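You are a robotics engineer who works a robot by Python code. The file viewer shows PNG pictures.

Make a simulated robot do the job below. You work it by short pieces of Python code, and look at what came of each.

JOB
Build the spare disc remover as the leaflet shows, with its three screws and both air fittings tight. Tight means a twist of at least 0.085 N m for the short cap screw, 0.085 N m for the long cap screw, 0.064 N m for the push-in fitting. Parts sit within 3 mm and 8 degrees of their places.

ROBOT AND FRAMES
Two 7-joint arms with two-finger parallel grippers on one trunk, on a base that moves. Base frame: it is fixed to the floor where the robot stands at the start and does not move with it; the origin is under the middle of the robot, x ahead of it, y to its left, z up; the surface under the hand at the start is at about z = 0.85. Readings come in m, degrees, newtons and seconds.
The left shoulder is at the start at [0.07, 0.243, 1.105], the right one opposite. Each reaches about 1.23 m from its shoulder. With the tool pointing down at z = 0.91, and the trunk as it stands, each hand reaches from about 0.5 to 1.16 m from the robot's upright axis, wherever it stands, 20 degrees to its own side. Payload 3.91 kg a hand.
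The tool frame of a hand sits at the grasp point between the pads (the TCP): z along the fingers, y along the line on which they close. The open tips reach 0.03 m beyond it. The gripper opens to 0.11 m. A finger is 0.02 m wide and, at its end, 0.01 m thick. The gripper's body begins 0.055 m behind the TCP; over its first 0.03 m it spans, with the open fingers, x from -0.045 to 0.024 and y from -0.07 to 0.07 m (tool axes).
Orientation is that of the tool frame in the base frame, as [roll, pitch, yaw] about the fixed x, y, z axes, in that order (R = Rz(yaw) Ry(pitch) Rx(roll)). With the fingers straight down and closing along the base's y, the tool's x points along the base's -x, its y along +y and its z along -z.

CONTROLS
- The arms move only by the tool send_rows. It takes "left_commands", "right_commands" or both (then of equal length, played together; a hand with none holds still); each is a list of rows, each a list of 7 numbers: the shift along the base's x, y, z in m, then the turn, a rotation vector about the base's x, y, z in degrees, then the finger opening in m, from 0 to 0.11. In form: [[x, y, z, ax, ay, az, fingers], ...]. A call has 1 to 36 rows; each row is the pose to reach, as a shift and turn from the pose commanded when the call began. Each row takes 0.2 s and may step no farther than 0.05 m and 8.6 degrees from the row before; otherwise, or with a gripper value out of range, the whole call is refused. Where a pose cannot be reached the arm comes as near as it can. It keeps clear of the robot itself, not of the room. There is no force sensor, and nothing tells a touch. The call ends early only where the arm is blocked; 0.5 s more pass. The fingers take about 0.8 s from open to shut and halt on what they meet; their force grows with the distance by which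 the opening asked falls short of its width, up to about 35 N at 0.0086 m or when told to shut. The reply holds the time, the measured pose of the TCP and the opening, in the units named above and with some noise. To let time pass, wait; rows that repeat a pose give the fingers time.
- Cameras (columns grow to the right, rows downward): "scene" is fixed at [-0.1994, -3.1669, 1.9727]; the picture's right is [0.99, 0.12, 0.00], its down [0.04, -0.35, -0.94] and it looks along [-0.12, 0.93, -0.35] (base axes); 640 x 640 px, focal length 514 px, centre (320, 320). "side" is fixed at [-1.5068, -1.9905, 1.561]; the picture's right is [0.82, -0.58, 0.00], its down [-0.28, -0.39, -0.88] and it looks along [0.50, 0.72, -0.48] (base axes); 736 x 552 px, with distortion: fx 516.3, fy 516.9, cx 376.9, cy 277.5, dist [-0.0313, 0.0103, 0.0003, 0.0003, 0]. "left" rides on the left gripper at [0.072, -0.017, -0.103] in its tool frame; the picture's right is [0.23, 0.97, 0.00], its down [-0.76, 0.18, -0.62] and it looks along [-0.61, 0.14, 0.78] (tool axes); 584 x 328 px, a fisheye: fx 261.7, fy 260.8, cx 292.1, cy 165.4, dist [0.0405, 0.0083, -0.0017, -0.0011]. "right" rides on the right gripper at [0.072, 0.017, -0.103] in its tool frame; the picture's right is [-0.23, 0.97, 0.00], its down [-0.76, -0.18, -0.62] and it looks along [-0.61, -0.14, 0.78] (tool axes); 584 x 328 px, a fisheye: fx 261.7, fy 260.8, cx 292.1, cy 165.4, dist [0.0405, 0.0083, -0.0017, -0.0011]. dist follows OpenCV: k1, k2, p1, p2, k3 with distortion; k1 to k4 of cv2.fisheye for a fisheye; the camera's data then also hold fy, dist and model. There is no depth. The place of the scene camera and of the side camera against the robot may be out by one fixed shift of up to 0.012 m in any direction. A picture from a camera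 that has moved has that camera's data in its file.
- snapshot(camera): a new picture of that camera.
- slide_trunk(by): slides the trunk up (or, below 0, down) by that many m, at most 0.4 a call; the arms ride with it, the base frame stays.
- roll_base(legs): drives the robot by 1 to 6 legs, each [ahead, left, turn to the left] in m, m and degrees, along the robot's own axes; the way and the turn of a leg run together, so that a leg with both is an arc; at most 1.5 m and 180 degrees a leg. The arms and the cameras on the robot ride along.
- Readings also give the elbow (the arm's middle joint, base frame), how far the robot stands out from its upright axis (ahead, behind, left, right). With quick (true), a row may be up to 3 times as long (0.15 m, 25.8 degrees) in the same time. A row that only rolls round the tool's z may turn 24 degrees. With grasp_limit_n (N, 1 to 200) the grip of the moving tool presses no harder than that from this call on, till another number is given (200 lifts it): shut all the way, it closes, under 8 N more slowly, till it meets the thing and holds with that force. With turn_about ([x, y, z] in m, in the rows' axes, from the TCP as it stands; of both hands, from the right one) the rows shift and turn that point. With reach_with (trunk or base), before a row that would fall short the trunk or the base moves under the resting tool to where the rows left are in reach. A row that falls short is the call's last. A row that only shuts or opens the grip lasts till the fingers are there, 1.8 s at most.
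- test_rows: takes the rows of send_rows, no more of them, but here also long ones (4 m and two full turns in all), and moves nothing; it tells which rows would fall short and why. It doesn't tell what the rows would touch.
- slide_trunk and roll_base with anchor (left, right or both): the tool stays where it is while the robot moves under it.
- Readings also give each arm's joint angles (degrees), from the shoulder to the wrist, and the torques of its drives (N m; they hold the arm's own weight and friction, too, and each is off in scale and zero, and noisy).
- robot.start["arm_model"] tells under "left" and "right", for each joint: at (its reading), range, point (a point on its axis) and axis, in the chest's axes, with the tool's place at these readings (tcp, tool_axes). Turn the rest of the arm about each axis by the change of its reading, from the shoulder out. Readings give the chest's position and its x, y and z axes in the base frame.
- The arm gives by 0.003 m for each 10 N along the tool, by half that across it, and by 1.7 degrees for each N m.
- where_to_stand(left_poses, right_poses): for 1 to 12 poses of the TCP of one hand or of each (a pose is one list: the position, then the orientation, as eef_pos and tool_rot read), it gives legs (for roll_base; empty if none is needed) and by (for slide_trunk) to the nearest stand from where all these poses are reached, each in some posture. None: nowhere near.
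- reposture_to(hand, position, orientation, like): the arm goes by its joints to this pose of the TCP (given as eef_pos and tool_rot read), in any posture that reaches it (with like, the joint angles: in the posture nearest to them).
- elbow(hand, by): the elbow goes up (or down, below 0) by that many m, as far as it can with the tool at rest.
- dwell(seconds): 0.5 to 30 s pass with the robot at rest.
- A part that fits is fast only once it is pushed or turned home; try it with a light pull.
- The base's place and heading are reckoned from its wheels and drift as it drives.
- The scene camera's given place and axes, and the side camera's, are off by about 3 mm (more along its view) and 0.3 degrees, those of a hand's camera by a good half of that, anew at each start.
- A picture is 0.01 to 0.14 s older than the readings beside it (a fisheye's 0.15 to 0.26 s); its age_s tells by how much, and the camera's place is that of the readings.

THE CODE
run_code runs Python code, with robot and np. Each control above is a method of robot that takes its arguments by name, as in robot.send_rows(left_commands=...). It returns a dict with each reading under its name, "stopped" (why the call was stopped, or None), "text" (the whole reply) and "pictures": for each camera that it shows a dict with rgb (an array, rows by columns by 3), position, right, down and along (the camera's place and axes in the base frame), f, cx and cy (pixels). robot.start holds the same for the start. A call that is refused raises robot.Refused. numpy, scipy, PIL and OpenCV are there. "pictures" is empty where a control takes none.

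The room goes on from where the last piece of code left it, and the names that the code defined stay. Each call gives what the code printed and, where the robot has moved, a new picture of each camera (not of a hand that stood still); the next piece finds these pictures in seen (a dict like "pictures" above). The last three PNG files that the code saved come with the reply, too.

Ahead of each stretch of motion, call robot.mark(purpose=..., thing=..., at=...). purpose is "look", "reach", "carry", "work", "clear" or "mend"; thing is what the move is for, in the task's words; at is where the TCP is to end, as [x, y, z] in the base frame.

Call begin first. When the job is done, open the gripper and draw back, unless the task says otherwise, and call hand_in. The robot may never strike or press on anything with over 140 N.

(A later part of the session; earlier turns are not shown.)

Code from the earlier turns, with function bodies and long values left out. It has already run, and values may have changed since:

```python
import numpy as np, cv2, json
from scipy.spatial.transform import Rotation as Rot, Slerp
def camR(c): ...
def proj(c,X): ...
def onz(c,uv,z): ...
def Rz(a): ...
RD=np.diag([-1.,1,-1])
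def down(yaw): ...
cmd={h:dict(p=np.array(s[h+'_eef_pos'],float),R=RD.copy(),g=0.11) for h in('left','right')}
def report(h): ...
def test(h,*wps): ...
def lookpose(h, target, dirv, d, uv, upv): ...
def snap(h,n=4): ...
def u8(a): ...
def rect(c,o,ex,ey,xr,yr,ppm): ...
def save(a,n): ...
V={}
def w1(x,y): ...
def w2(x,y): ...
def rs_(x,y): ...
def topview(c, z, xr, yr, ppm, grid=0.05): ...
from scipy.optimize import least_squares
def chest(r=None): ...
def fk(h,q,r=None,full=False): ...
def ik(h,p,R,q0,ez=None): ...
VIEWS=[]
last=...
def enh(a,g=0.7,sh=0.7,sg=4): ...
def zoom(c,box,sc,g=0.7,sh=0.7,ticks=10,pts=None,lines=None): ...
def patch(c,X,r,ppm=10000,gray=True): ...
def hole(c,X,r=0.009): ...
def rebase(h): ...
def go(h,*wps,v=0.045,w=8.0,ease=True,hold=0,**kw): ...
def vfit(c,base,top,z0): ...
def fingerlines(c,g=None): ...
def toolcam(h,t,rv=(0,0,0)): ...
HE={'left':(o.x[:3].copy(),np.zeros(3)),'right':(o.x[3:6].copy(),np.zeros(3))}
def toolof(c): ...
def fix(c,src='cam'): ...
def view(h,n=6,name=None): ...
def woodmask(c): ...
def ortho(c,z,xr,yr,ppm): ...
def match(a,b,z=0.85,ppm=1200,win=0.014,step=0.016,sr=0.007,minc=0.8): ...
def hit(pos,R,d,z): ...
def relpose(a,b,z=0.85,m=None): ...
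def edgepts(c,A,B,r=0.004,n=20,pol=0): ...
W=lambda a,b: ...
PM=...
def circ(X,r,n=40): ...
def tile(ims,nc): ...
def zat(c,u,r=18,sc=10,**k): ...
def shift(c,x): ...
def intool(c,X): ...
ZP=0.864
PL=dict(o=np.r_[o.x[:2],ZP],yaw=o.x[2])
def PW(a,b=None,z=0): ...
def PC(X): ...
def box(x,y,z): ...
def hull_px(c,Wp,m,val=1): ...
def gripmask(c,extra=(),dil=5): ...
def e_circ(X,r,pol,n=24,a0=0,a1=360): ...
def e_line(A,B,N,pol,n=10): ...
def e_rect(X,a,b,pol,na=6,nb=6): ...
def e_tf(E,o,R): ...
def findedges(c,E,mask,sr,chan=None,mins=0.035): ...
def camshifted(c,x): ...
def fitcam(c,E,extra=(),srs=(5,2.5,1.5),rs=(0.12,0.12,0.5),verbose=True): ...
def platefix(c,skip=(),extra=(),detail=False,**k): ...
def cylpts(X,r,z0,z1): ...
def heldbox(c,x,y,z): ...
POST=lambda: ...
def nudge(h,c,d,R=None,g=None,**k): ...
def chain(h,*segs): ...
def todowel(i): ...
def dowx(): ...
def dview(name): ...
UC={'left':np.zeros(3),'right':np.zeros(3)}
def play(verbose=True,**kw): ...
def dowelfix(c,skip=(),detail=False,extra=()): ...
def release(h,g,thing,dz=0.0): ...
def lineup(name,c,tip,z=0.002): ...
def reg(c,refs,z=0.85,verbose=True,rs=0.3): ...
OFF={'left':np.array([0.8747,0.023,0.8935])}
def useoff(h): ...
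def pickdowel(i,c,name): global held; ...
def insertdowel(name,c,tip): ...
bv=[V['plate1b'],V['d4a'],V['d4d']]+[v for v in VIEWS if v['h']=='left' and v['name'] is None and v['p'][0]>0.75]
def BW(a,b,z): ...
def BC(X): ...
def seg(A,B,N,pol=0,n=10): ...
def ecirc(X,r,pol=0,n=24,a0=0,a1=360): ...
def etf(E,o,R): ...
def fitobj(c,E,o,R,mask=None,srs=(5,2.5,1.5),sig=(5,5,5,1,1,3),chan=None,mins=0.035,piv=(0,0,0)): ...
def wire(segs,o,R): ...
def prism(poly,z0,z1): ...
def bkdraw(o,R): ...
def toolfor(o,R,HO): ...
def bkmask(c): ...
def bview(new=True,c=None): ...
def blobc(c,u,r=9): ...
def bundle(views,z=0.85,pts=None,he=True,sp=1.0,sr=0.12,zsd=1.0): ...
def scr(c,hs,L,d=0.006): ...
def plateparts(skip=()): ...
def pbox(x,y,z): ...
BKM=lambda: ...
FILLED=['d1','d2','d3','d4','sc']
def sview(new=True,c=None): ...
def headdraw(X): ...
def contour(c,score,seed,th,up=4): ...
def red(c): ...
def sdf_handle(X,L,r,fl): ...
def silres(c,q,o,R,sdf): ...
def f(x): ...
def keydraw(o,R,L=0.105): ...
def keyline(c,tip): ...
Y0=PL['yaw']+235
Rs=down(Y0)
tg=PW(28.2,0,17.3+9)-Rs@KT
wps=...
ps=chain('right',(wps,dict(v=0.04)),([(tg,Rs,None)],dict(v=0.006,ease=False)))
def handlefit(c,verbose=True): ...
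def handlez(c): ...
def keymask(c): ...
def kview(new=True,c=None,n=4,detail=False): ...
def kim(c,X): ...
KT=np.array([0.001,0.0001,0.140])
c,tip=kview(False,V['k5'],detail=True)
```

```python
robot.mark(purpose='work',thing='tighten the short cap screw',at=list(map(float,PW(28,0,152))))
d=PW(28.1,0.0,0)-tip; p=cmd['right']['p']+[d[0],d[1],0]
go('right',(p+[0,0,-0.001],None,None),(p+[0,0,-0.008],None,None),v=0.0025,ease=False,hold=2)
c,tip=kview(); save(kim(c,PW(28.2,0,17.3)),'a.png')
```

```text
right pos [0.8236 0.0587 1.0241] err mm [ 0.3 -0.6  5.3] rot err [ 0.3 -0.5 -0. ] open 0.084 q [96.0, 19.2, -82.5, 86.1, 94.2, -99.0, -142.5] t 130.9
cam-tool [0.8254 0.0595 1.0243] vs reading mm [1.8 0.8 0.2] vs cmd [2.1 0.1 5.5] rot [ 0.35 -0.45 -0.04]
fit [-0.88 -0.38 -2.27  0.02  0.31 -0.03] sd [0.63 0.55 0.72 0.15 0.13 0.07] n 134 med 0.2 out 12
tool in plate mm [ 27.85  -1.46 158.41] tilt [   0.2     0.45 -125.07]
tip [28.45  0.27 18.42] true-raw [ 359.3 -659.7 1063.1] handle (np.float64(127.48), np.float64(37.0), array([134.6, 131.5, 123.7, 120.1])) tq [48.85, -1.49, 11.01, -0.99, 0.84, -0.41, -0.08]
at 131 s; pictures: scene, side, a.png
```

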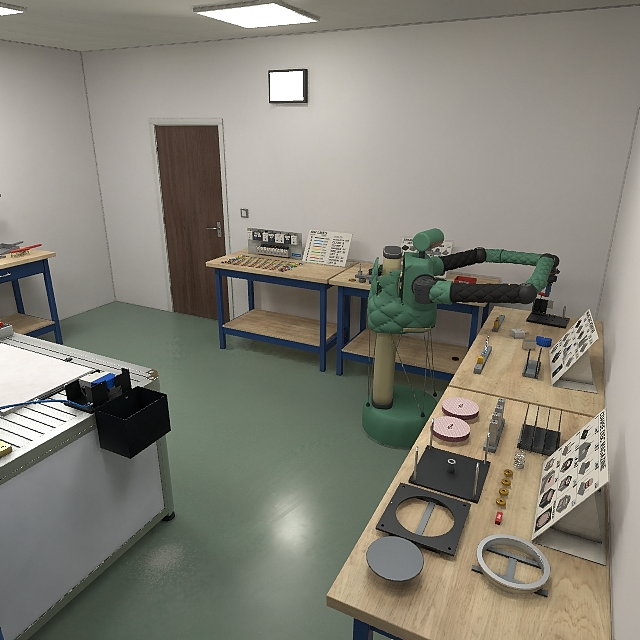

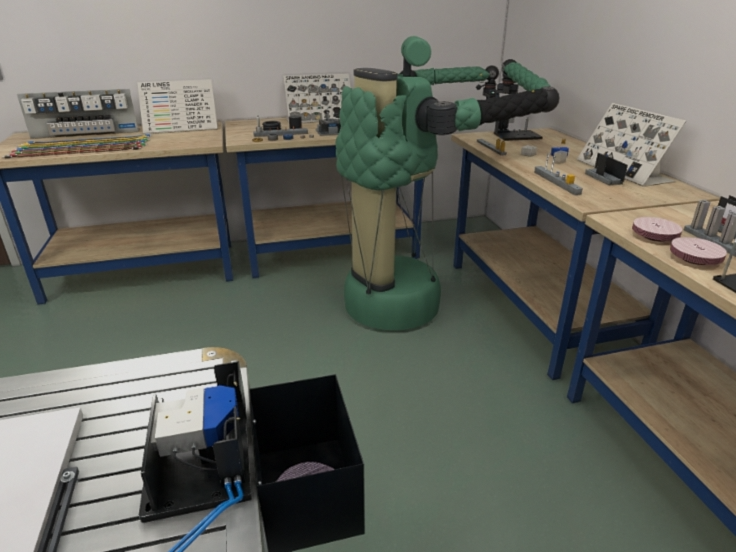

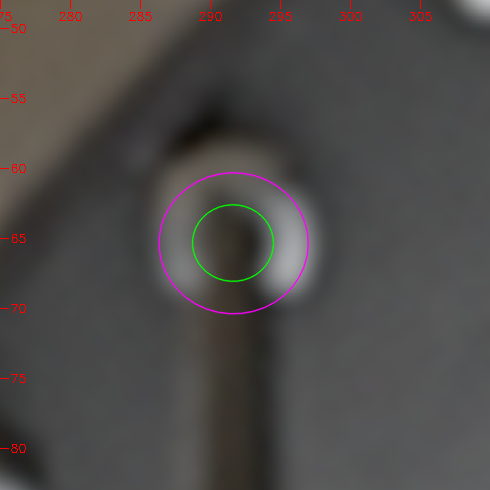

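```python
def turnposes(h,ang,dz=0.0,step=20,off=(0,0),ease=True):
    c0=cmd[h]; off=np.array([off[0],off[1],0.]); piv=c0['p']+c0['R']@off
    n=int(np.ceil(abs(ang)/step))+(1 if ease and abs(ang)>2*step else 0); w=np.ones(n)
    if ease and abs(ang)>2*step: w[0]=w[-1]=0.5
    out=[]
    for u in np.cumsum(w)/w.sum():
        R=Rz(ang*u)@c0['R']; out.append((piv-R@off+[0,0,dz*u],R,c0['g']))
    return out
def torows(h,poses):
    c=cmd[h]; rows=[]; prev=np.zeros(3)
    for p,R,g in poses:
        rv=np.degrees(Rot.from_matrix(R@c['R'].T).as_rotvec()); n=np.linalg.norm(rv)
        if n>1e-9:
            alt=rv*(n-360)/n
            if np.linalg.norm(alt-prev)<np.linalg.norm(rv-prev): rv=alt
        prev=rv; rows.append([*map(float,p-c['p']),*map(float,rv),float(np.clip(g,0,0.11))])
    return rows
ps=turnposes('right',-80,0.0,step=12)
play(right=ps+[ps[-1]]*2)
c,tip=kview(); save(kim(c,PW(28.2,0,17.3)),'a.png')
```

```text
right pos [0.8252 0.0591 1.0222] err mm [ 1.9 -0.2  3.4] rot err [ 0.2  0.2 -0.2] open 0.084 q [97.0, 19.1, -84.2, 85.6, 95.8, -98.0, -62.8] t 133.0
cam-tool [0.8273 0.0594 1.0213] vs reading mm [ 2.1  0.3 -0.9] vs cmd [4.  0.1 2.5] rot [ 0.28  0.21 -0.17]
fit [ 3.49  1.56 -0.94  0.02  1.06  1.02] sd [2.47 0.85 1.16 0.18 0.56 0.18] n 53 med 0.1 out 3
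tool in plate mm [ 30.81   1.22 157.08] tilt [  1.65   0.75 155.84]
tip [28.57  0.04 17.1 ] true-raw [ 363.1 -658.5 1061.8] handle (np.float64(127.5), np.float64(36.8), array([135.1, 131.6, 123.8, 119.5])) tq [53.27, -0.03, 13.72, -1.76, 0.04, -0.14, 0.07]
at 133 s; pictures: scene, right, side, a.png
```

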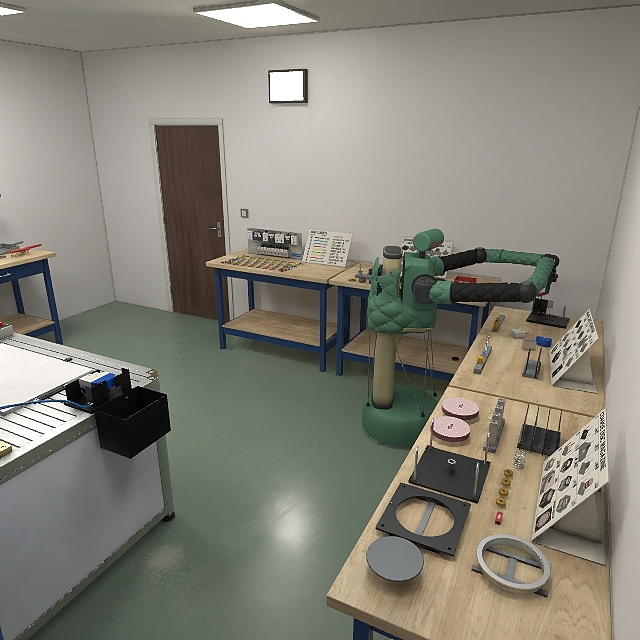

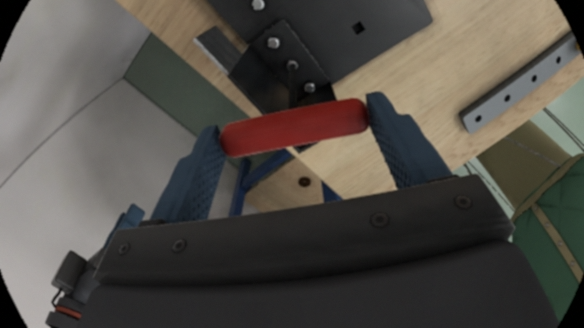

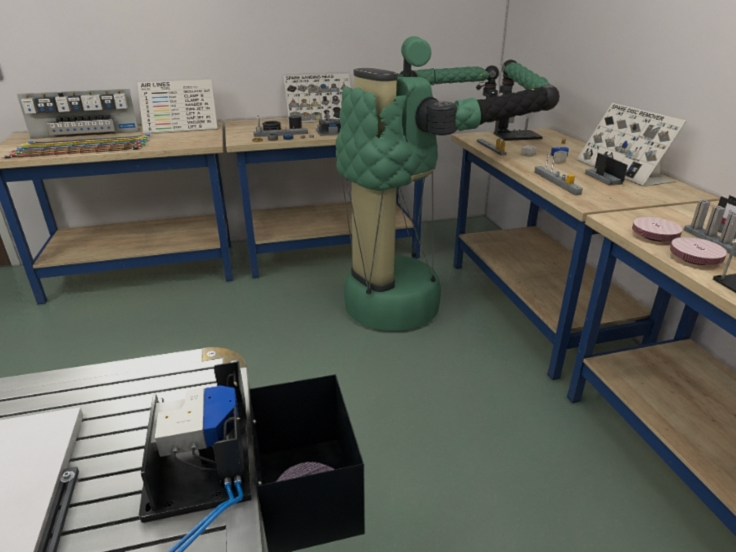

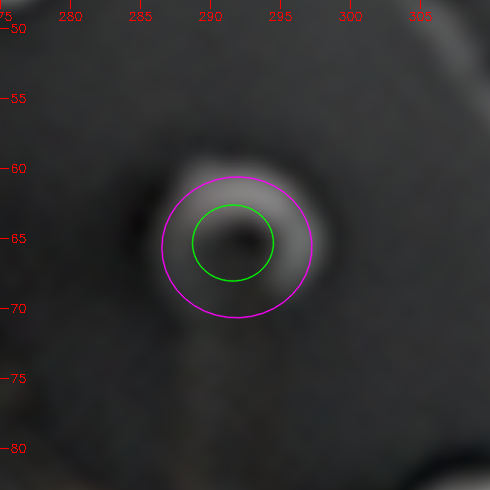

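```python
RP=[V['plate1b'],V['d4a'],bv[7],bv[11],V['ss5'],V['ss7'],V['bk4']]
def pairz(a,b):
    m=match(a,b,0.8495)
    if m is None: return None
    da,db,W=m
    o=least_squares(lambda z:np.einsum('nij,nj->ni',W,hit(b['position'],camR(b),db,z[0]*1e-3)-hit(a['position'],camR(a),da,z[0]*1e-3)).ravel(),[849.5],loss='soft_l1'); return len(da),round(o.x[0],2),round(float(np.std(o.fun)),2)
for i in range(len(RP)):
    for j in range(i): 
        r=pairz(RP[i],RP[j])
        if r: print(i,j,r,end=' | ')
print()
kv=[v for v in VIEWS if v['h']=='right'][-3:]
for v in kv:
    d=fix(dict(v)); reg(d,RP,0.8495); print(PC(d['p']),np.degrees(Rot.from_matrix(Rz(-PL['yaw'])@d['M']@RD.T).as_rotvec()))
```

```text
2 0 (20, np.float64(847.06), 1.63) | 2 1 (4, np.float64(848.92), 1.09) | 3 0 (11, np.float64(848.07), 0.64) | 3 2 (10, np.float64(848.43), 1.39) | 5 4 (53, np.float64(848.18), 1.24) | 6 0 (41, np.float64(843.61), 4.37) | 6 1 (9, np.float64(848.38), 1.4) | 6 2 (21, np.float64(849.67), 3.13) | 6 3 (16, np.float64(850.39), 1.32) | 
reg [-1.65 -1.52  1.19  0.5   0.04  0.02] sd [0.61 0.47 0.32] n 41 rms 1.33 tool [0.8246 0.0592 1.0264] true-raw [ 359.8 -659.6 1067.1]
[ 28.3214  -1.1273 162.4134] [   0.0094    0.6646 -124.9458]
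reg [-1.36 -3.83  1.45  0.78  0.12 -0.02] sd [0.49 0.45 0.23] n 47 rms 2.09 tool [0.8238 0.057  1.0256] true-raw [ 359.1 -661.8 1066.3]
[ 28.5881  -3.4392 161.6352] [   0.4677    1.3644 -125.0604]
reg [-1.04  0.13  0.96  0.3   0.09  0.84] sd [1.17 1.77 1.85] n 20 rms 1.12 tool [0.8252 0.0595 1.0227] true-raw [ 360.5 -659.3 1063.4]
[ 28.762   -0.6133 158.7019] [  0.8223  -0.3877 155.6668]
at 133 s; pictures: none, as the robot has not moved
```

```python
ZB=0.8485
ps=turnposes('right',-220,-0.001,step=20)
play(right=ps+[ps[-1]]*3)
c,tip=kview(detail=True); V['k8']=c
d=fix(dict(c)); reg(d,RP,ZB); print(PC(d['p']),np.degrees(Rot.from_matrix(Rz(-PL['yaw'])@d['M']@RD.T).as_rotvec()))
save(kim(c,PW(28.2,0,17.3)),'a.png')
```

```text
right pos [0.8246 0.0587 1.0221] err mm [ 1.3 -0.6  4.3] rot err [ 0.4 -0.3 -0.1] open 0.084 q [103.7, 19.4, -93.8, 86.1, 102.2, -90.9, 156.3] t 136.1
cam-tool [0.8248 0.0607 1.0212] vs reading mm [ 0.2  2.  -0.9] vs cmd [1.5 1.4 3.4] rot [ 0.26 -0.26 -0.06]
fit [-1.5  -1.56 -4.63 -0.38 -0.02  0.34] sd [1.51 2.21 1.2  0.34 0.19 0.19] n 50 med 0.12 out 0
  slotA 3 0.33 0.24;  slotB 24 0.2 0.21;  R 20 -0.05 0.11;  F 3 -0.11 0.05;
tool in plate mm [ 27.98  -2.23 153.05] tilt [  0.17  -0.27 -64.72]
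tip [28.39 -1.27 13.05] true-raw [ 359.1 -660.4 1058.7] handle (np.float64(127.69), np.float64(36.99), array([135. , 131.9, 123.8, 120.1])) tq [49.71, -0.37, 12.67, -2.42, 0.24, -0.54, 0.0]
reg [ 2.24 -0.85  1.34  0.32  0.64  0.31] sd [0.11 0.14 0.05] n 132 rms 2.7 tool [0.8263 0.0604 1.0223] true-raw [ 361.6 -658.4 1064. ]
[ 29.4555   0.6265 158.3197] [ -0.0095   0.7336 -64.7547]
at 136 s; pictures: scene, right, side, a.png
```

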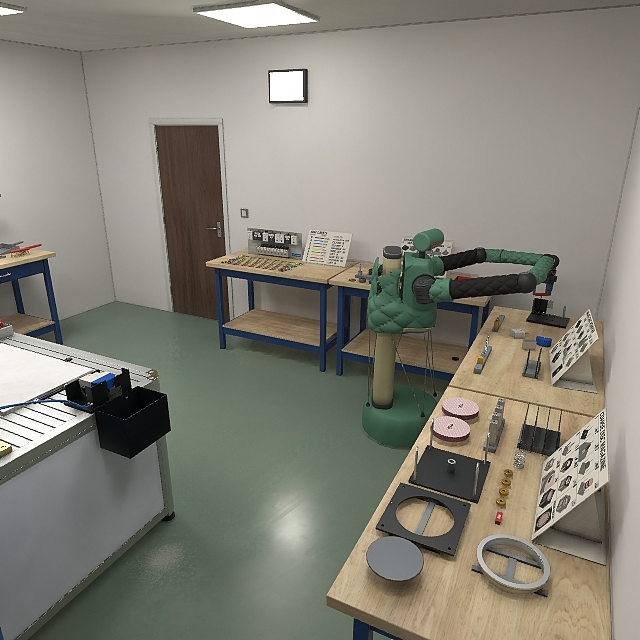

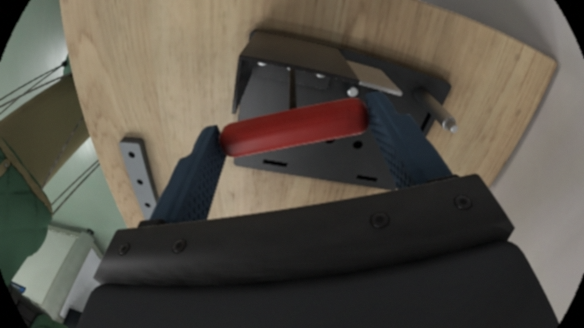

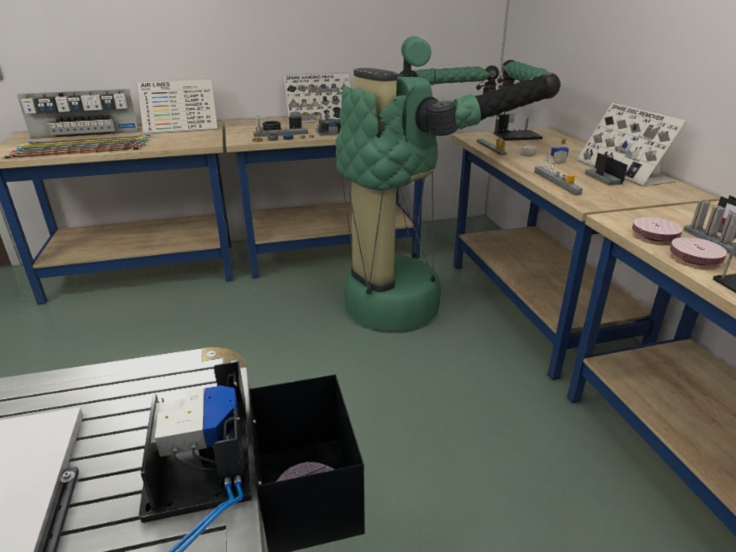

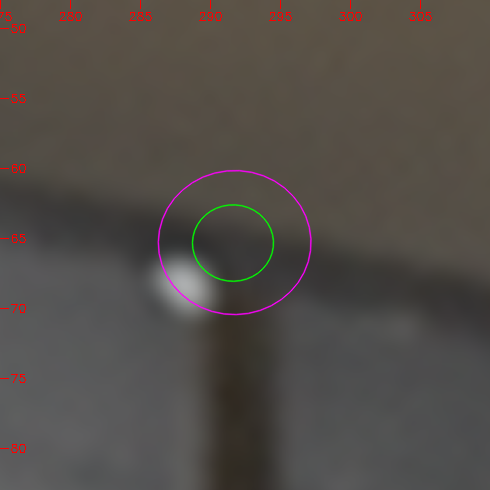

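```python
RS=down(Y0)
def windback(lift=0.0095,ang=300):
    ps=chain('right',([(cmd['right']['p']+[0,0,lift],None,None)],dict(v=0.005,ease=False)))
    sv=dict(cmd['right']); cmd['right']=dict(p=ps[-1][0],R=ps[-1][1],g=ps[-1][2]); ps+=turnposes('right',ang,0,step=23); cmd['right']=sv
    play(right=ps+[ps[-1]]*3,verbose=False)
windback(0.0095,302); report('right')
c,tip=kview(n=6); V['k9']=c
def bl(c): return np.round([blobc(c,proj(c,X)[0],8) for X in(PW(0,0,17),PW(57,0,17),PW(92,-12,17))],2).tolist()
print(bl(V['k5']),bl(c))
save(tile([zoom(V[k],(262,35,322,95),10,g=0.7,ticks=5) for k in('k5','k9')],2),'a.png')
```

```text
right pos [0.8244 0.0578 1.0274] err mm [ 1.1 -1.5  0.1] rot err [-0.1  0.  -0.2] open 0.084 q [95.2, 19.0, -81.5, 86.0, 93.7, -100.2, -144.4] t 140.2
cam-tool [0.8252 0.06   1.027 ] vs reading mm [ 0.8  2.2 -0.4] vs cmd [ 1.8  0.7 -0.3] rot [-0.15  0.06 -0.12]
fit [ 1.15 -1.45 -2.22  0.01  0.62 -0.03] sd [0.68 0.54 0.7  0.14 0.15 0.08] n 133 med 0.22 out 16
tool in plate mm [ 29.17  -1.44 161.56] tilt [  -0.84   -0.12 -123.15]
tip [28.43 -1.66 21.56] true-raw [ 360.5 -660.2 1057.8] handle (np.float64(127.54), np.float64(36.91), array([134.6, 131.5, 123.8, 120.2])) tq [59.97, -0.75, 16.43, -0.3, 0.44, -0.03, -0.08]
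[[273.86, 85.67], [313.12, 44.78], [349.6, 25.92]] [[271.17, 82.58], [312.08, 43.3], [349.02, 25.92]]
at 140 s; pictures: scene, right, side, a.png
```

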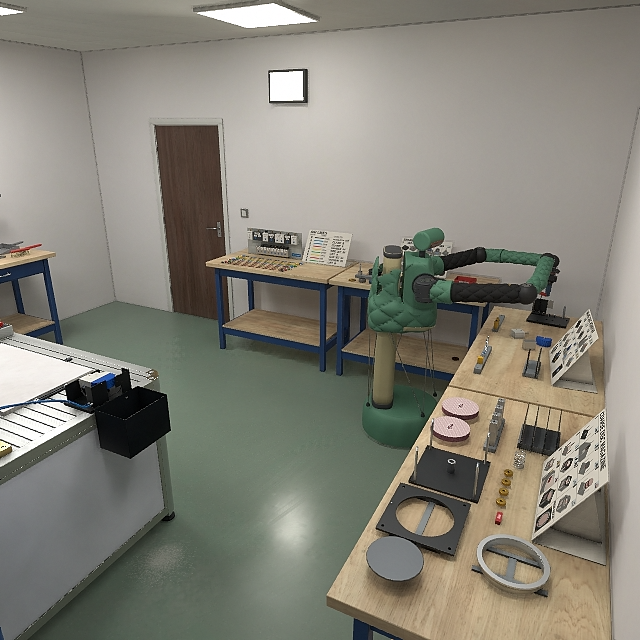

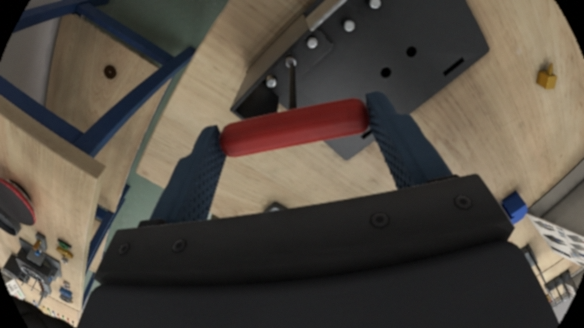

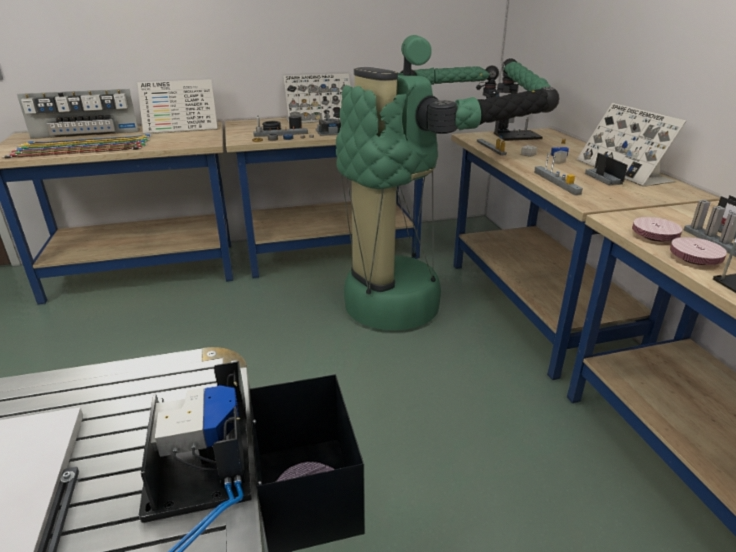

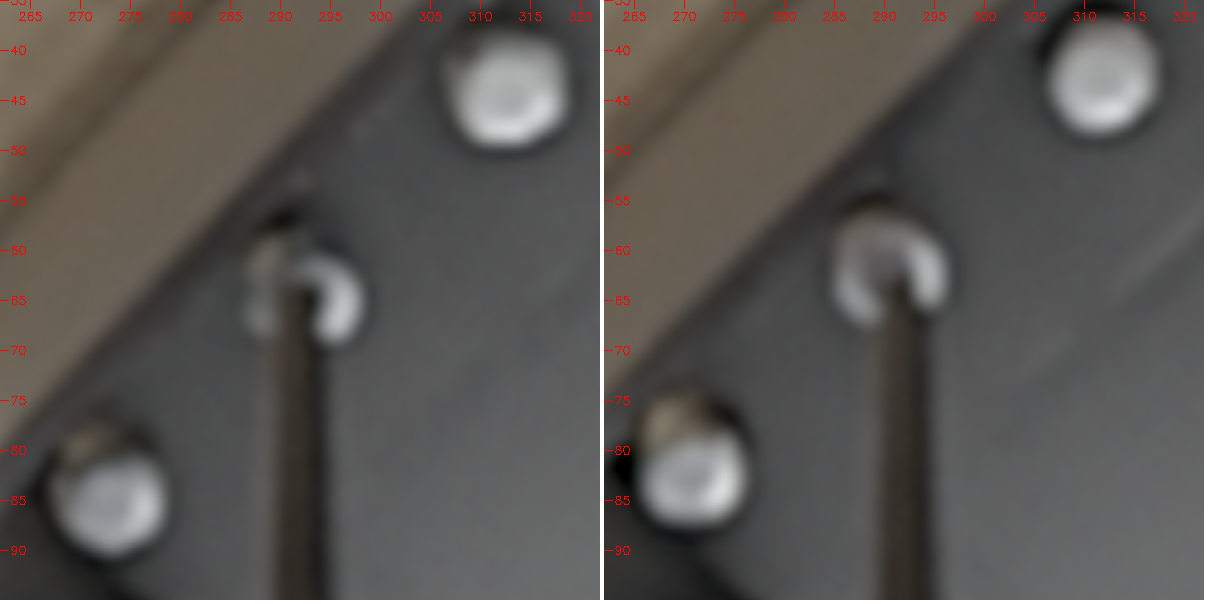

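```python
def reinsert(c,tip,aim,down_,gain=0.8):
    d=(aim-tip)*gain; p=cmd['right']['p']+[d[0],d[1],0]
    go('right',(p+[0,0,-0.0015],None,None),(p+[0,0,-down_],None,None),v=0.003,ease=False,hold=2)
reinsert(c,tip,PW(28.2,0.1,0),0.0098)
c,tip=kview(n=6); V['k10']=c; print(bl(c),bl(kv[1]))
save(tile([zoom(v,(262,35,322,95),10,g=0.7,ticks=5) for v in(kv[1],c)],2),'a.png')
```

```text
right pos [0.8245 0.0586 1.0254] err mm [ 0.8 -2.1  7.9] rot err [-0.1 -0.1 -0.2] open 0.084 q [94.9, 18.9, -81.5, 85.9, 93.4, -100.1, -144.4] t 141.5
cam-tool [0.8246 0.0595 1.0252] vs reading mm [ 0.1  0.9 -0.2] vs cmd [ 0.9 -1.2  7.7] rot [-0.08  0.13 -0.18]
fit [ 0.28  0.26 -2.98  0.01  0.34 -0.1 ] sd [0.59 0.54 0.7  0.14 0.13 0.07] n 134 med 0.21 out 18
tool in plate mm [ 27.78  -0.68 158.61] tilt [  -0.57   -0.05 -123.28]
tip [27.45 -0.53 18.61] true-raw [ 359.1 -660.3 1064.6] handle (np.float64(127.53), np.float64(36.94), array([134.6, 131.6, 123.8, 120.2])) tq [46.27, -1.49, 9.46, -1.86, 0.35, -0.04, -0.04]
[[272.35, 83.88], [313.49, 44.12], [351.19, 26.38]] [[273.15, 86.3], [312.96, 44.71], [349.72, 25.88]]
at 142 s; pictures: scene, side, a.png
```

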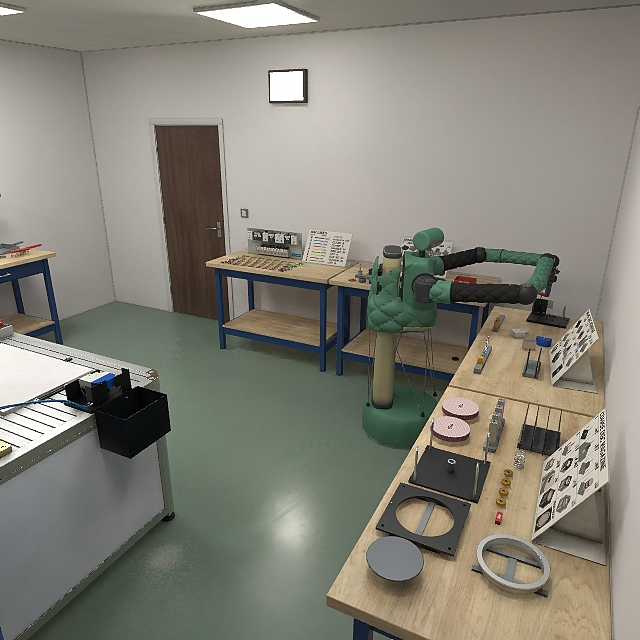

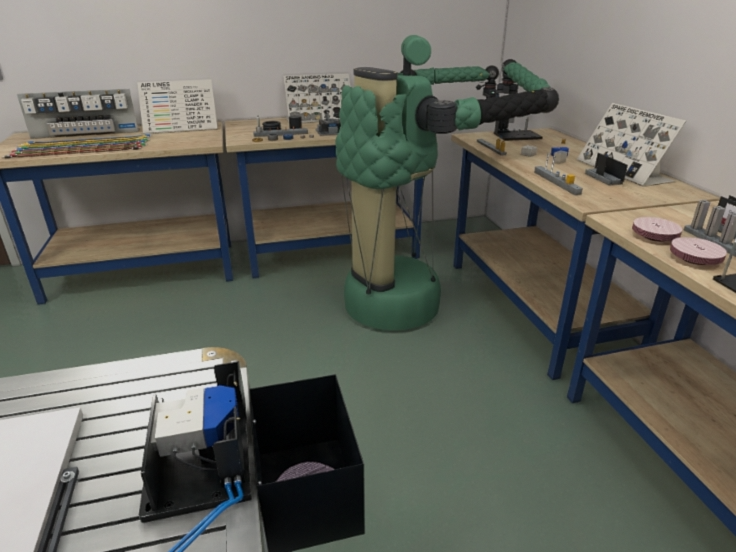

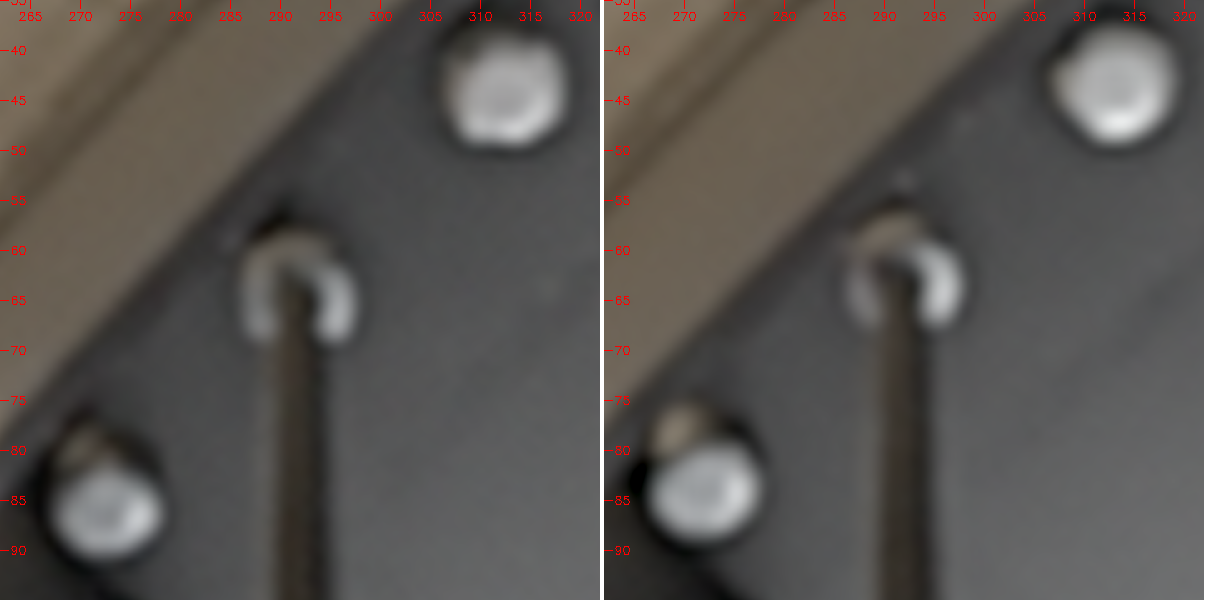

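```python
def pxshift(c,u_from,u_to,z):
    return (onz(c,u_to,z)-onz(c,u_from,z))[0]
d=pxshift(c,proj(c,c['p']+c['M']@KT)[0],(292.3,63.6),ZP+0.018); print(d*1e3)
p=cmd['right']['p']
go('right',(p+[0,0,0.008],None,None),(p+d+[0,0,0.0085],None,None),v=0.004,ease=False,hold=2)
c,tip=kview(n=8); V['k11']=c; print(bl(c))
save(tile([zoom(c,(275,48,310,83),16,g=0.7,ticks=5),kim(c,PW(28.2,0,17.3))],2),'a.png')
```

```text
[ 1.8375 -0.0585  0.    ]
right pos [0.8272 0.0601 1.0254] err mm [ 1.6 -0.5 -0.6] rot err [-0.1  0.  -0.2] open 0.084 q [95.0, 18.7, -81.4, 85.5, 93.4, -100.3, -144.5] t 142.6
cam-tool [0.8284 0.061  1.0261] vs reading mm [1.2 0.9 0.7] vs cmd [2.8 0.4 0.1] rot [-0.19  0.08 -0.21]
fit [ 0.99 -0.79 -3.28  0.07  0.63 -0.11] sd [0.63 0.52 0.7  0.14 0.14 0.07] n 140 med 0.2 out 16
tool in plate mm [ 31.11   1.54 159.54] tilt [  -0.88   -0.09 -123.32]
tip [30.27  1.33 19.54] true-raw [ 361.2 -659.6 1057. ] handle (np.float64(127.53), np.float64(36.96), array([134.6, 131.5, 123.8, 120.2])) tq [59.0, -0.18, 17.42, 0.21, 0.35, -0.23, -0.03]
[[272.28, 86.95], [312.73, 47.22], [349.85, 29.87]]
at 143 s; pictures: scene, right, side, a.png
```

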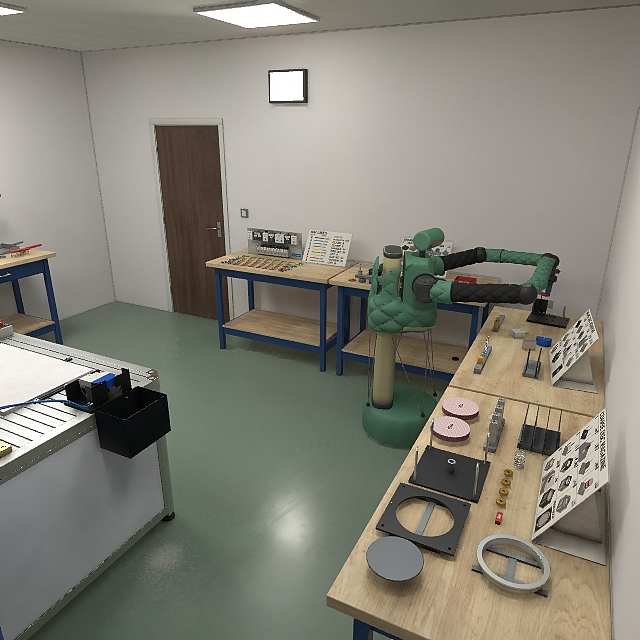

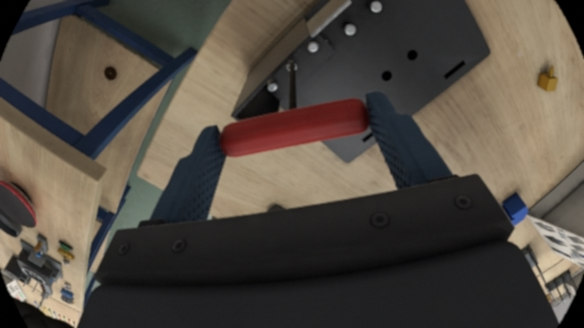

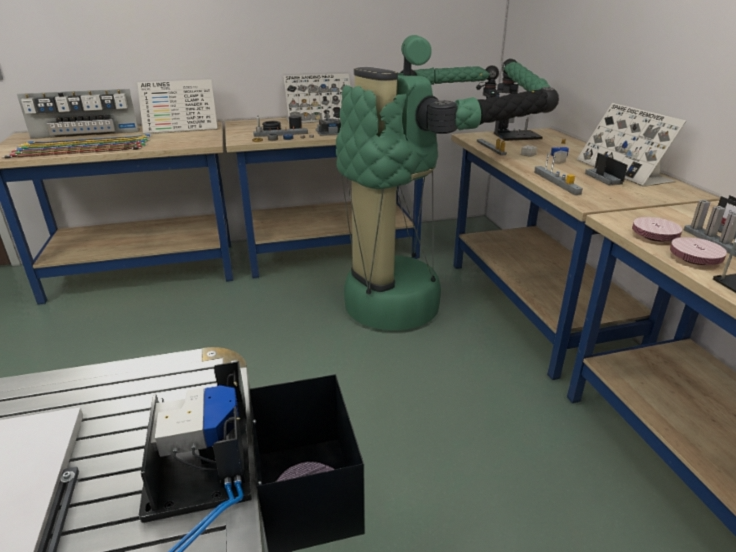

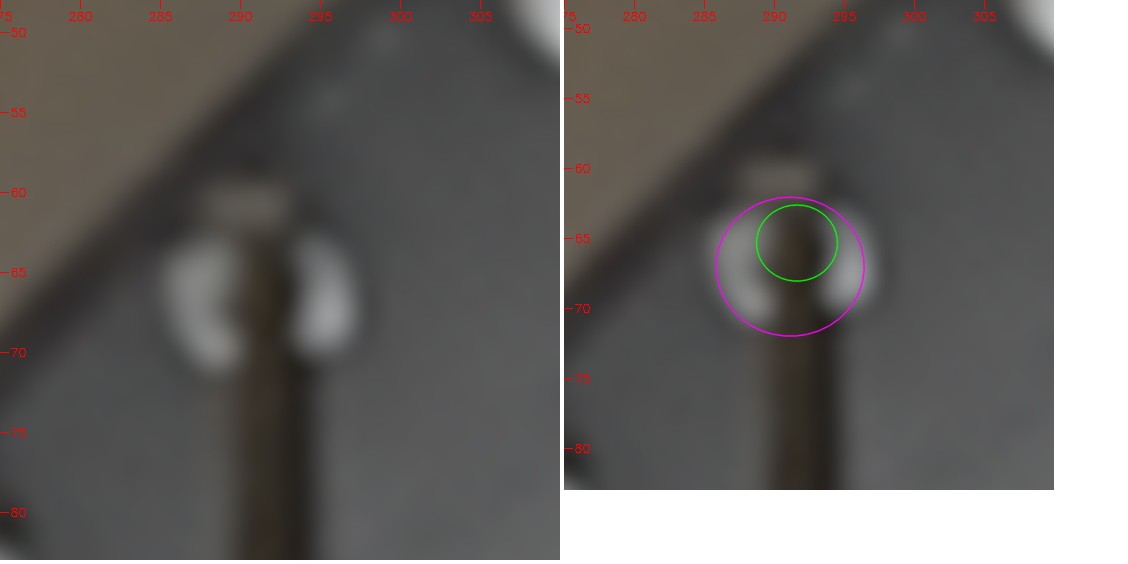

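```python
d=pxshift(c,(291.6,65.1),(291.5,66.3),ZP+0.018); print(d*1e3)
p=cmd['right']['p']
go('right',(p+d,None,None),(p+d+[0,0,-0.004],None,None),v=0.0015,ease=False,hold=2)
c,tip=kview(n=8); V['k12']=c; print(bl(c))
save(tile([zoom(c,(275,48,310,83),16,g=0.7,ticks=5),kim(c,PW(28.2,0,17.3))],2),'a.png')
```

```text
[-1.1666 -0.2966  0.    ]
right pos [0.827  0.059  1.0214] err mm [ 2.6 -1.3 -0.6] rot err [ 0.1  0.3 -0.2] open 0.084 q [94.7, 18.8, -81.4, 85.6, 93.4, -100.2, -144.5] t 143.9
cam-tool [0.8268 0.0605 1.023 ] vs reading mm [-0.2  1.5  1.6] vs cmd [2.4 0.2 1. ] rot [ 0.04  0.38 -0.22]
fit [ 0.29 -0.36 -3.1  -0.02  0.37 -0.08] sd [0.62 0.48 0.67 0.13 0.14 0.07] n 138 med 0.2 out 20
tool in plate mm [ 29.65   0.5  156.41] tilt [  -0.92    0.08 -123.3 ]
tip [28.6   0.54 16.41] true-raw [ 360.6 -659.6 1057.9] handle (np.float64(127.54), np.float64(36.96), array([134.6, 131.5, 123.8, 120.2])) tq [57.77, 0.15, 17.25, -0.92, -0.03, -0.16, 0.03]
[[272.21, 86.21], [313.65, 46.22], [351.35, 28.62]]
at 144 s; pictures: scene, right, side, a.png
```

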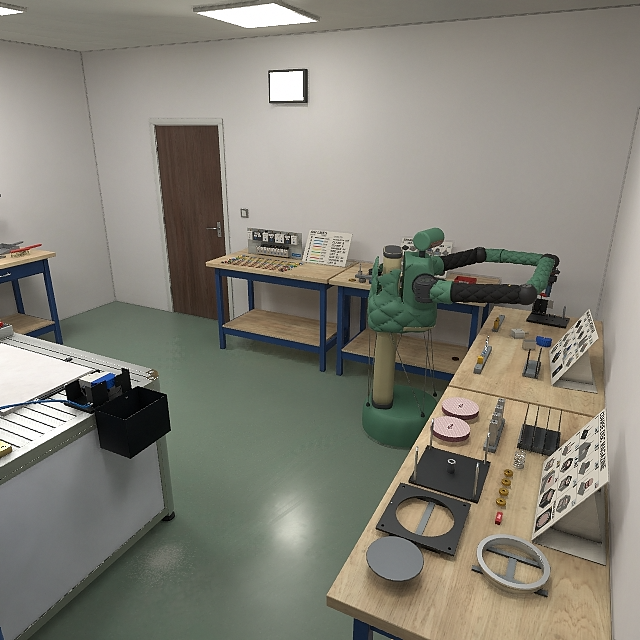

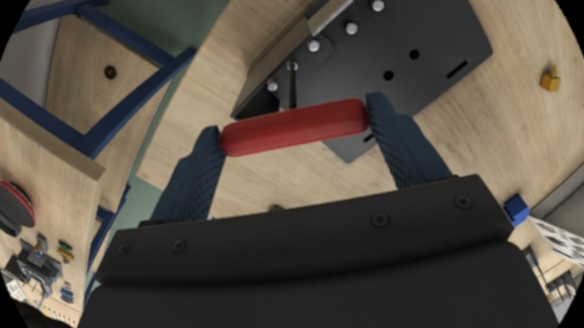

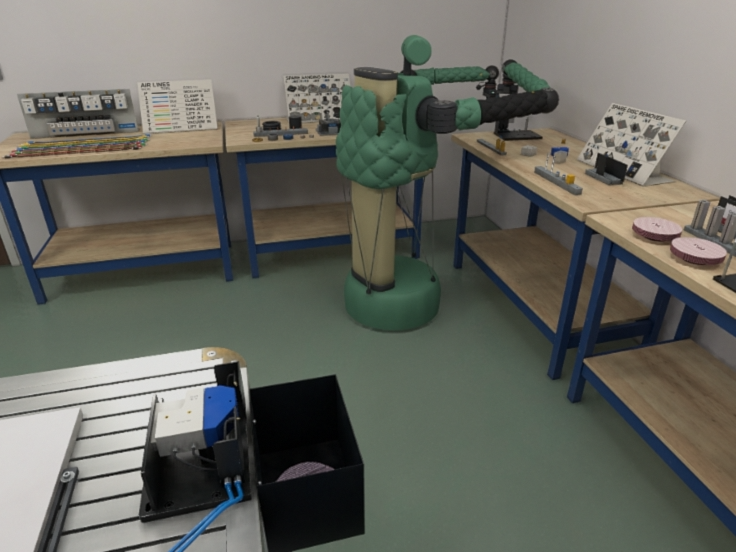

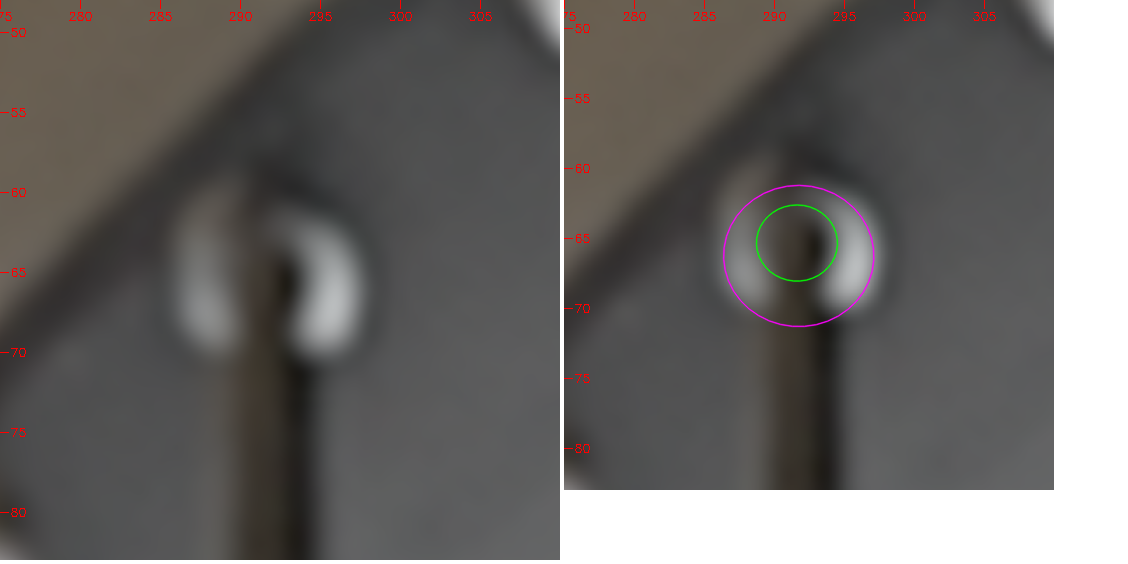

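```python
go('right',(cmd['right']['p']+[0,0,-0.004],None,None),v=0.002,ease=False,hold=2)
c,tip=kview(n=6); V['k13']=c
ps=turnposes('right',-150,-0.0004,step=20)
play(right=ps+[ps[-1]]*3)
c,tip=kview(n=4); V['k14']=c
d=fix(dict(c)); reg(d,[V['ss7'],V['ss5']],ZB); print(PC(d['p']),np.degrees(Rot.from_matrix(Rz(-PL['yaw'])@d['M']@RD.T).as_rotvec()))
save(tile([zoom(c,(255,40,330,95),10,g=0.6,ticks=5,lines=[[circ(PW(28.2,0.1,z),.005) for z in(17.3,)],[np.linspace(PW(-11,-18.3,7),PW(67.5,-18.3,7),8)]])],1),'a.png')
```

```text
right pos [0.8263 0.0595 1.0218] err mm [ 1.9 -0.8  3.8] rot err [ 0.   0.1 -0.1] open 0.084 q [94.6, 18.8, -81.4, 85.8, 93.2, -100.0, -144.5] t 145.0
cam-tool [0.8257 0.0601 1.0216] vs reading mm [-0.6  0.6 -0.2] vs cmd [ 1.3 -0.2  3.6] rot [ 0.08  0.28 -0.24]
fit [ 0.14 -0.62 -2.32  0.1   0.19 -0.03] sd [0.64 0.57 0.74 0.15 0.13 0.07] n 139 med 0.22 out 17
tool in plate mm [ 29.01  -0.37 155.48] tilt [  -0.56    0.26 -123.27]
tip [28.41  0.34 15.48] true-raw [ 359.7 -660.2 1061. ] handle (np.float64(127.56), np.float64(36.96), array([134.6, 131.5, 123.8, 120.2])) tq [52.83, -1.12, 14.07, -1.18, 0.2, -0.31, -0.06]
right pos [0.8259 0.059  1.0219] err mm [ 1.5 -1.3  4.3] rot err [ 0.2 -0.1 -0.1] open 0.084 q [97.2, 19.3, -84.8, 86.0, 95.7, -97.4, 5.3] t 147.6
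cam-tool [0.8252 0.059  1.0216] vs reading mm [-0.7  0.  -0.3] vs cmd [ 0.8 -1.3  4. ] rot [ 0.21 -0.13 -0.03]
fit [ 1.33 -0.46 -0.47  0.36  0.36  0.11] sd [0.9  0.94 0.51 0.18 0.2  0.11] n 146 med 0.25 out 1
tool in plate mm [ 29.39  -0.59 157.2 ] tilt [ 0.68  0.04 87.08]
tip [28.13 -0.56 17.2 ] true-raw [ 359.9 -660.5 1063.1] handle (np.float64(127.22), np.float64(36.72), array([134.4, 131.4, 123.5, 119.6])) tq [50.68, 0.97, 14.12, -0.11, -0.15, -0.18, -0.14]
reg [ 1.3  -1.06  0.1   0.41  0.37  0.26] sd [0.11 0.15 0.04] n 90 rms 0.83 tool [0.8256 0.0589 1.0218] true-raw [ 359.8 -660.9 1063.7]
[ 29.3689  -1.0228 157.8032] [ 0.7393  0.0412 87.2293]
at 148 s; pictures: scene, right, side, a.png
```

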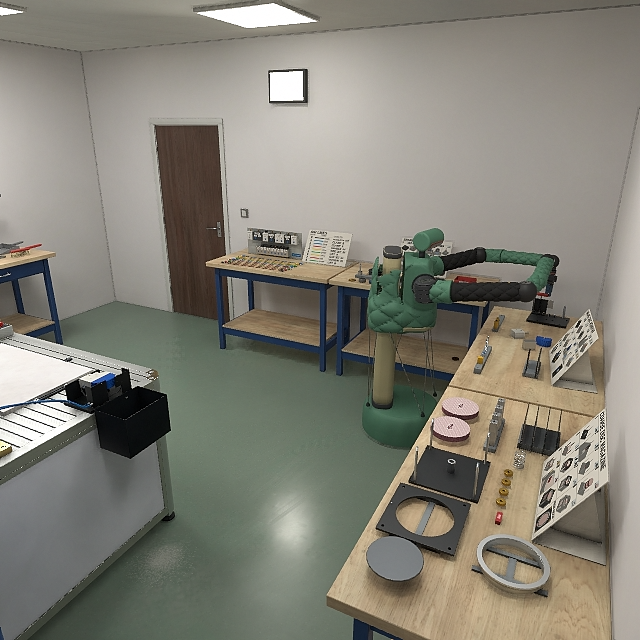

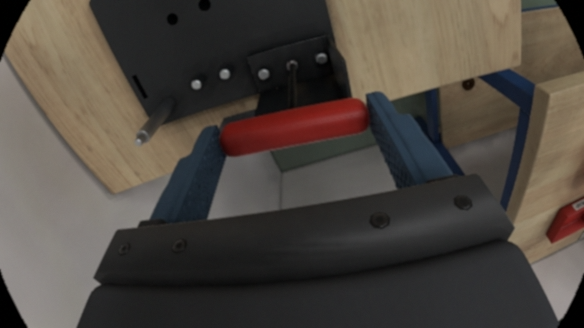

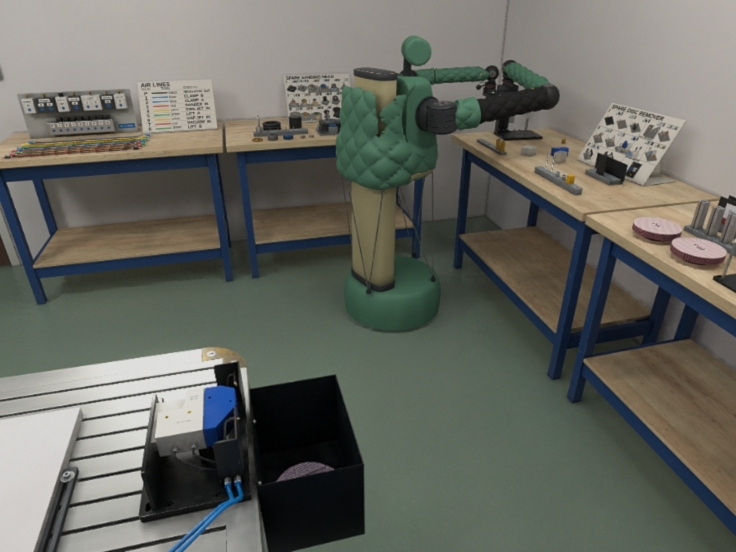

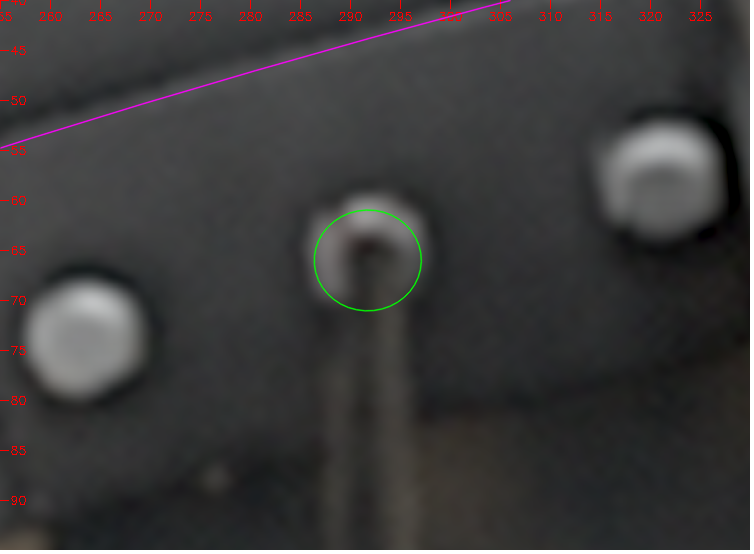

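```python
ps=turnposes('right',-152,-0.0003,step=20)
play(right=ps+[ps[-1]]*3)
c=view('right',6,'k15'); a=fix(dict(V['k8'])); b=fix(dict(c)); reg(b,[a],ZB); print((b['p']-a['p'])*1e3,np.degrees(Rot.from_matrix(b['M']@a['M'].T).as_rotvec()),handlez(c),last['right_joint torques'])
print('tip moved',(b['p']+b['M']@KT-a['p']-a['M']@KT)*1e3)
# same for the views at the stroke's start
a=fix(dict(V['k5']))
for k,v in[('first contact',kv[1]),('k9',V['k9']),('k10 rim',V['k10']),('k12',V['k12']),('k13 bottom',V['k13'])]:
    b=fix(dict(v)); reg(b,[a],ZB,verbose=False); print(k,(b['p']+b['M']@KT-a['p']-a['M']@KT)@Rz(PL['yaw'])*1e3); v['w']=b
V['k5']['w']=a
ims=[]
for v in(V['k5'],kv[1],V['k9'],V['k10'],V['k12'],V['k13']):
    ims.append(u8(enh(rect(v['w'],PW(28,0,17),Rz(PL['yaw'])@[1,0,0],Rz(PL['yaw'])@[0,1,0],(-.036,.038),(-.012,.014),10000),0.7,0.7,10)))
save(tile(ims,2),'a.png')
```

```text
right pos [0.8263 0.0591 1.0215] err mm [ 1.9 -1.2  4.2] rot err [ 0.1 -0.1 -0.1] open 0.084 q [100.0, 19.5, -89.6, 86.1, 98.6, -93.8, 157.0] t 150.1
cam-tool [0.8259 0.061  1.0204] vs reading mm [-0.4  1.9 -1.1] vs cmd [1.5 0.7 3.1] rot [ 0.06 -0.09 -0.16]
reg [ 0.06 -0.22  0.02  0.07  0.14  0.05] sd [0.03 0.04 0.02] n 197 rms 0.63 tool [0.8258 0.0609 1.0204] true-raw [ 360.  -658.9 1062.6]
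[ 0.9393  0.165  -0.8261] [-0.1296  0.3123 -0.0518] (np.float64(127.72), np.float64(36.97), array([135. , 131.8, 123.9, 120.1])) [50.06, -0.1, 12.71, -2.23, 0.01, -0.24, -0.07]
tip moved [ 0.1775 -0.1519 -0.8313]
first contact [ 0.4158 -0.3892 -1.506 ]
k9 [-0.3008 -2.353   0.9056]
k10 rim [-1.0192 -1.3705 -1.9059]
k12 [ 0.1854 -0.4825 -4.0516]
k13 bottom [ 0.1916 -0.4686 -5.0731]
at 150 s; pictures: scene, right, side, a.png
```

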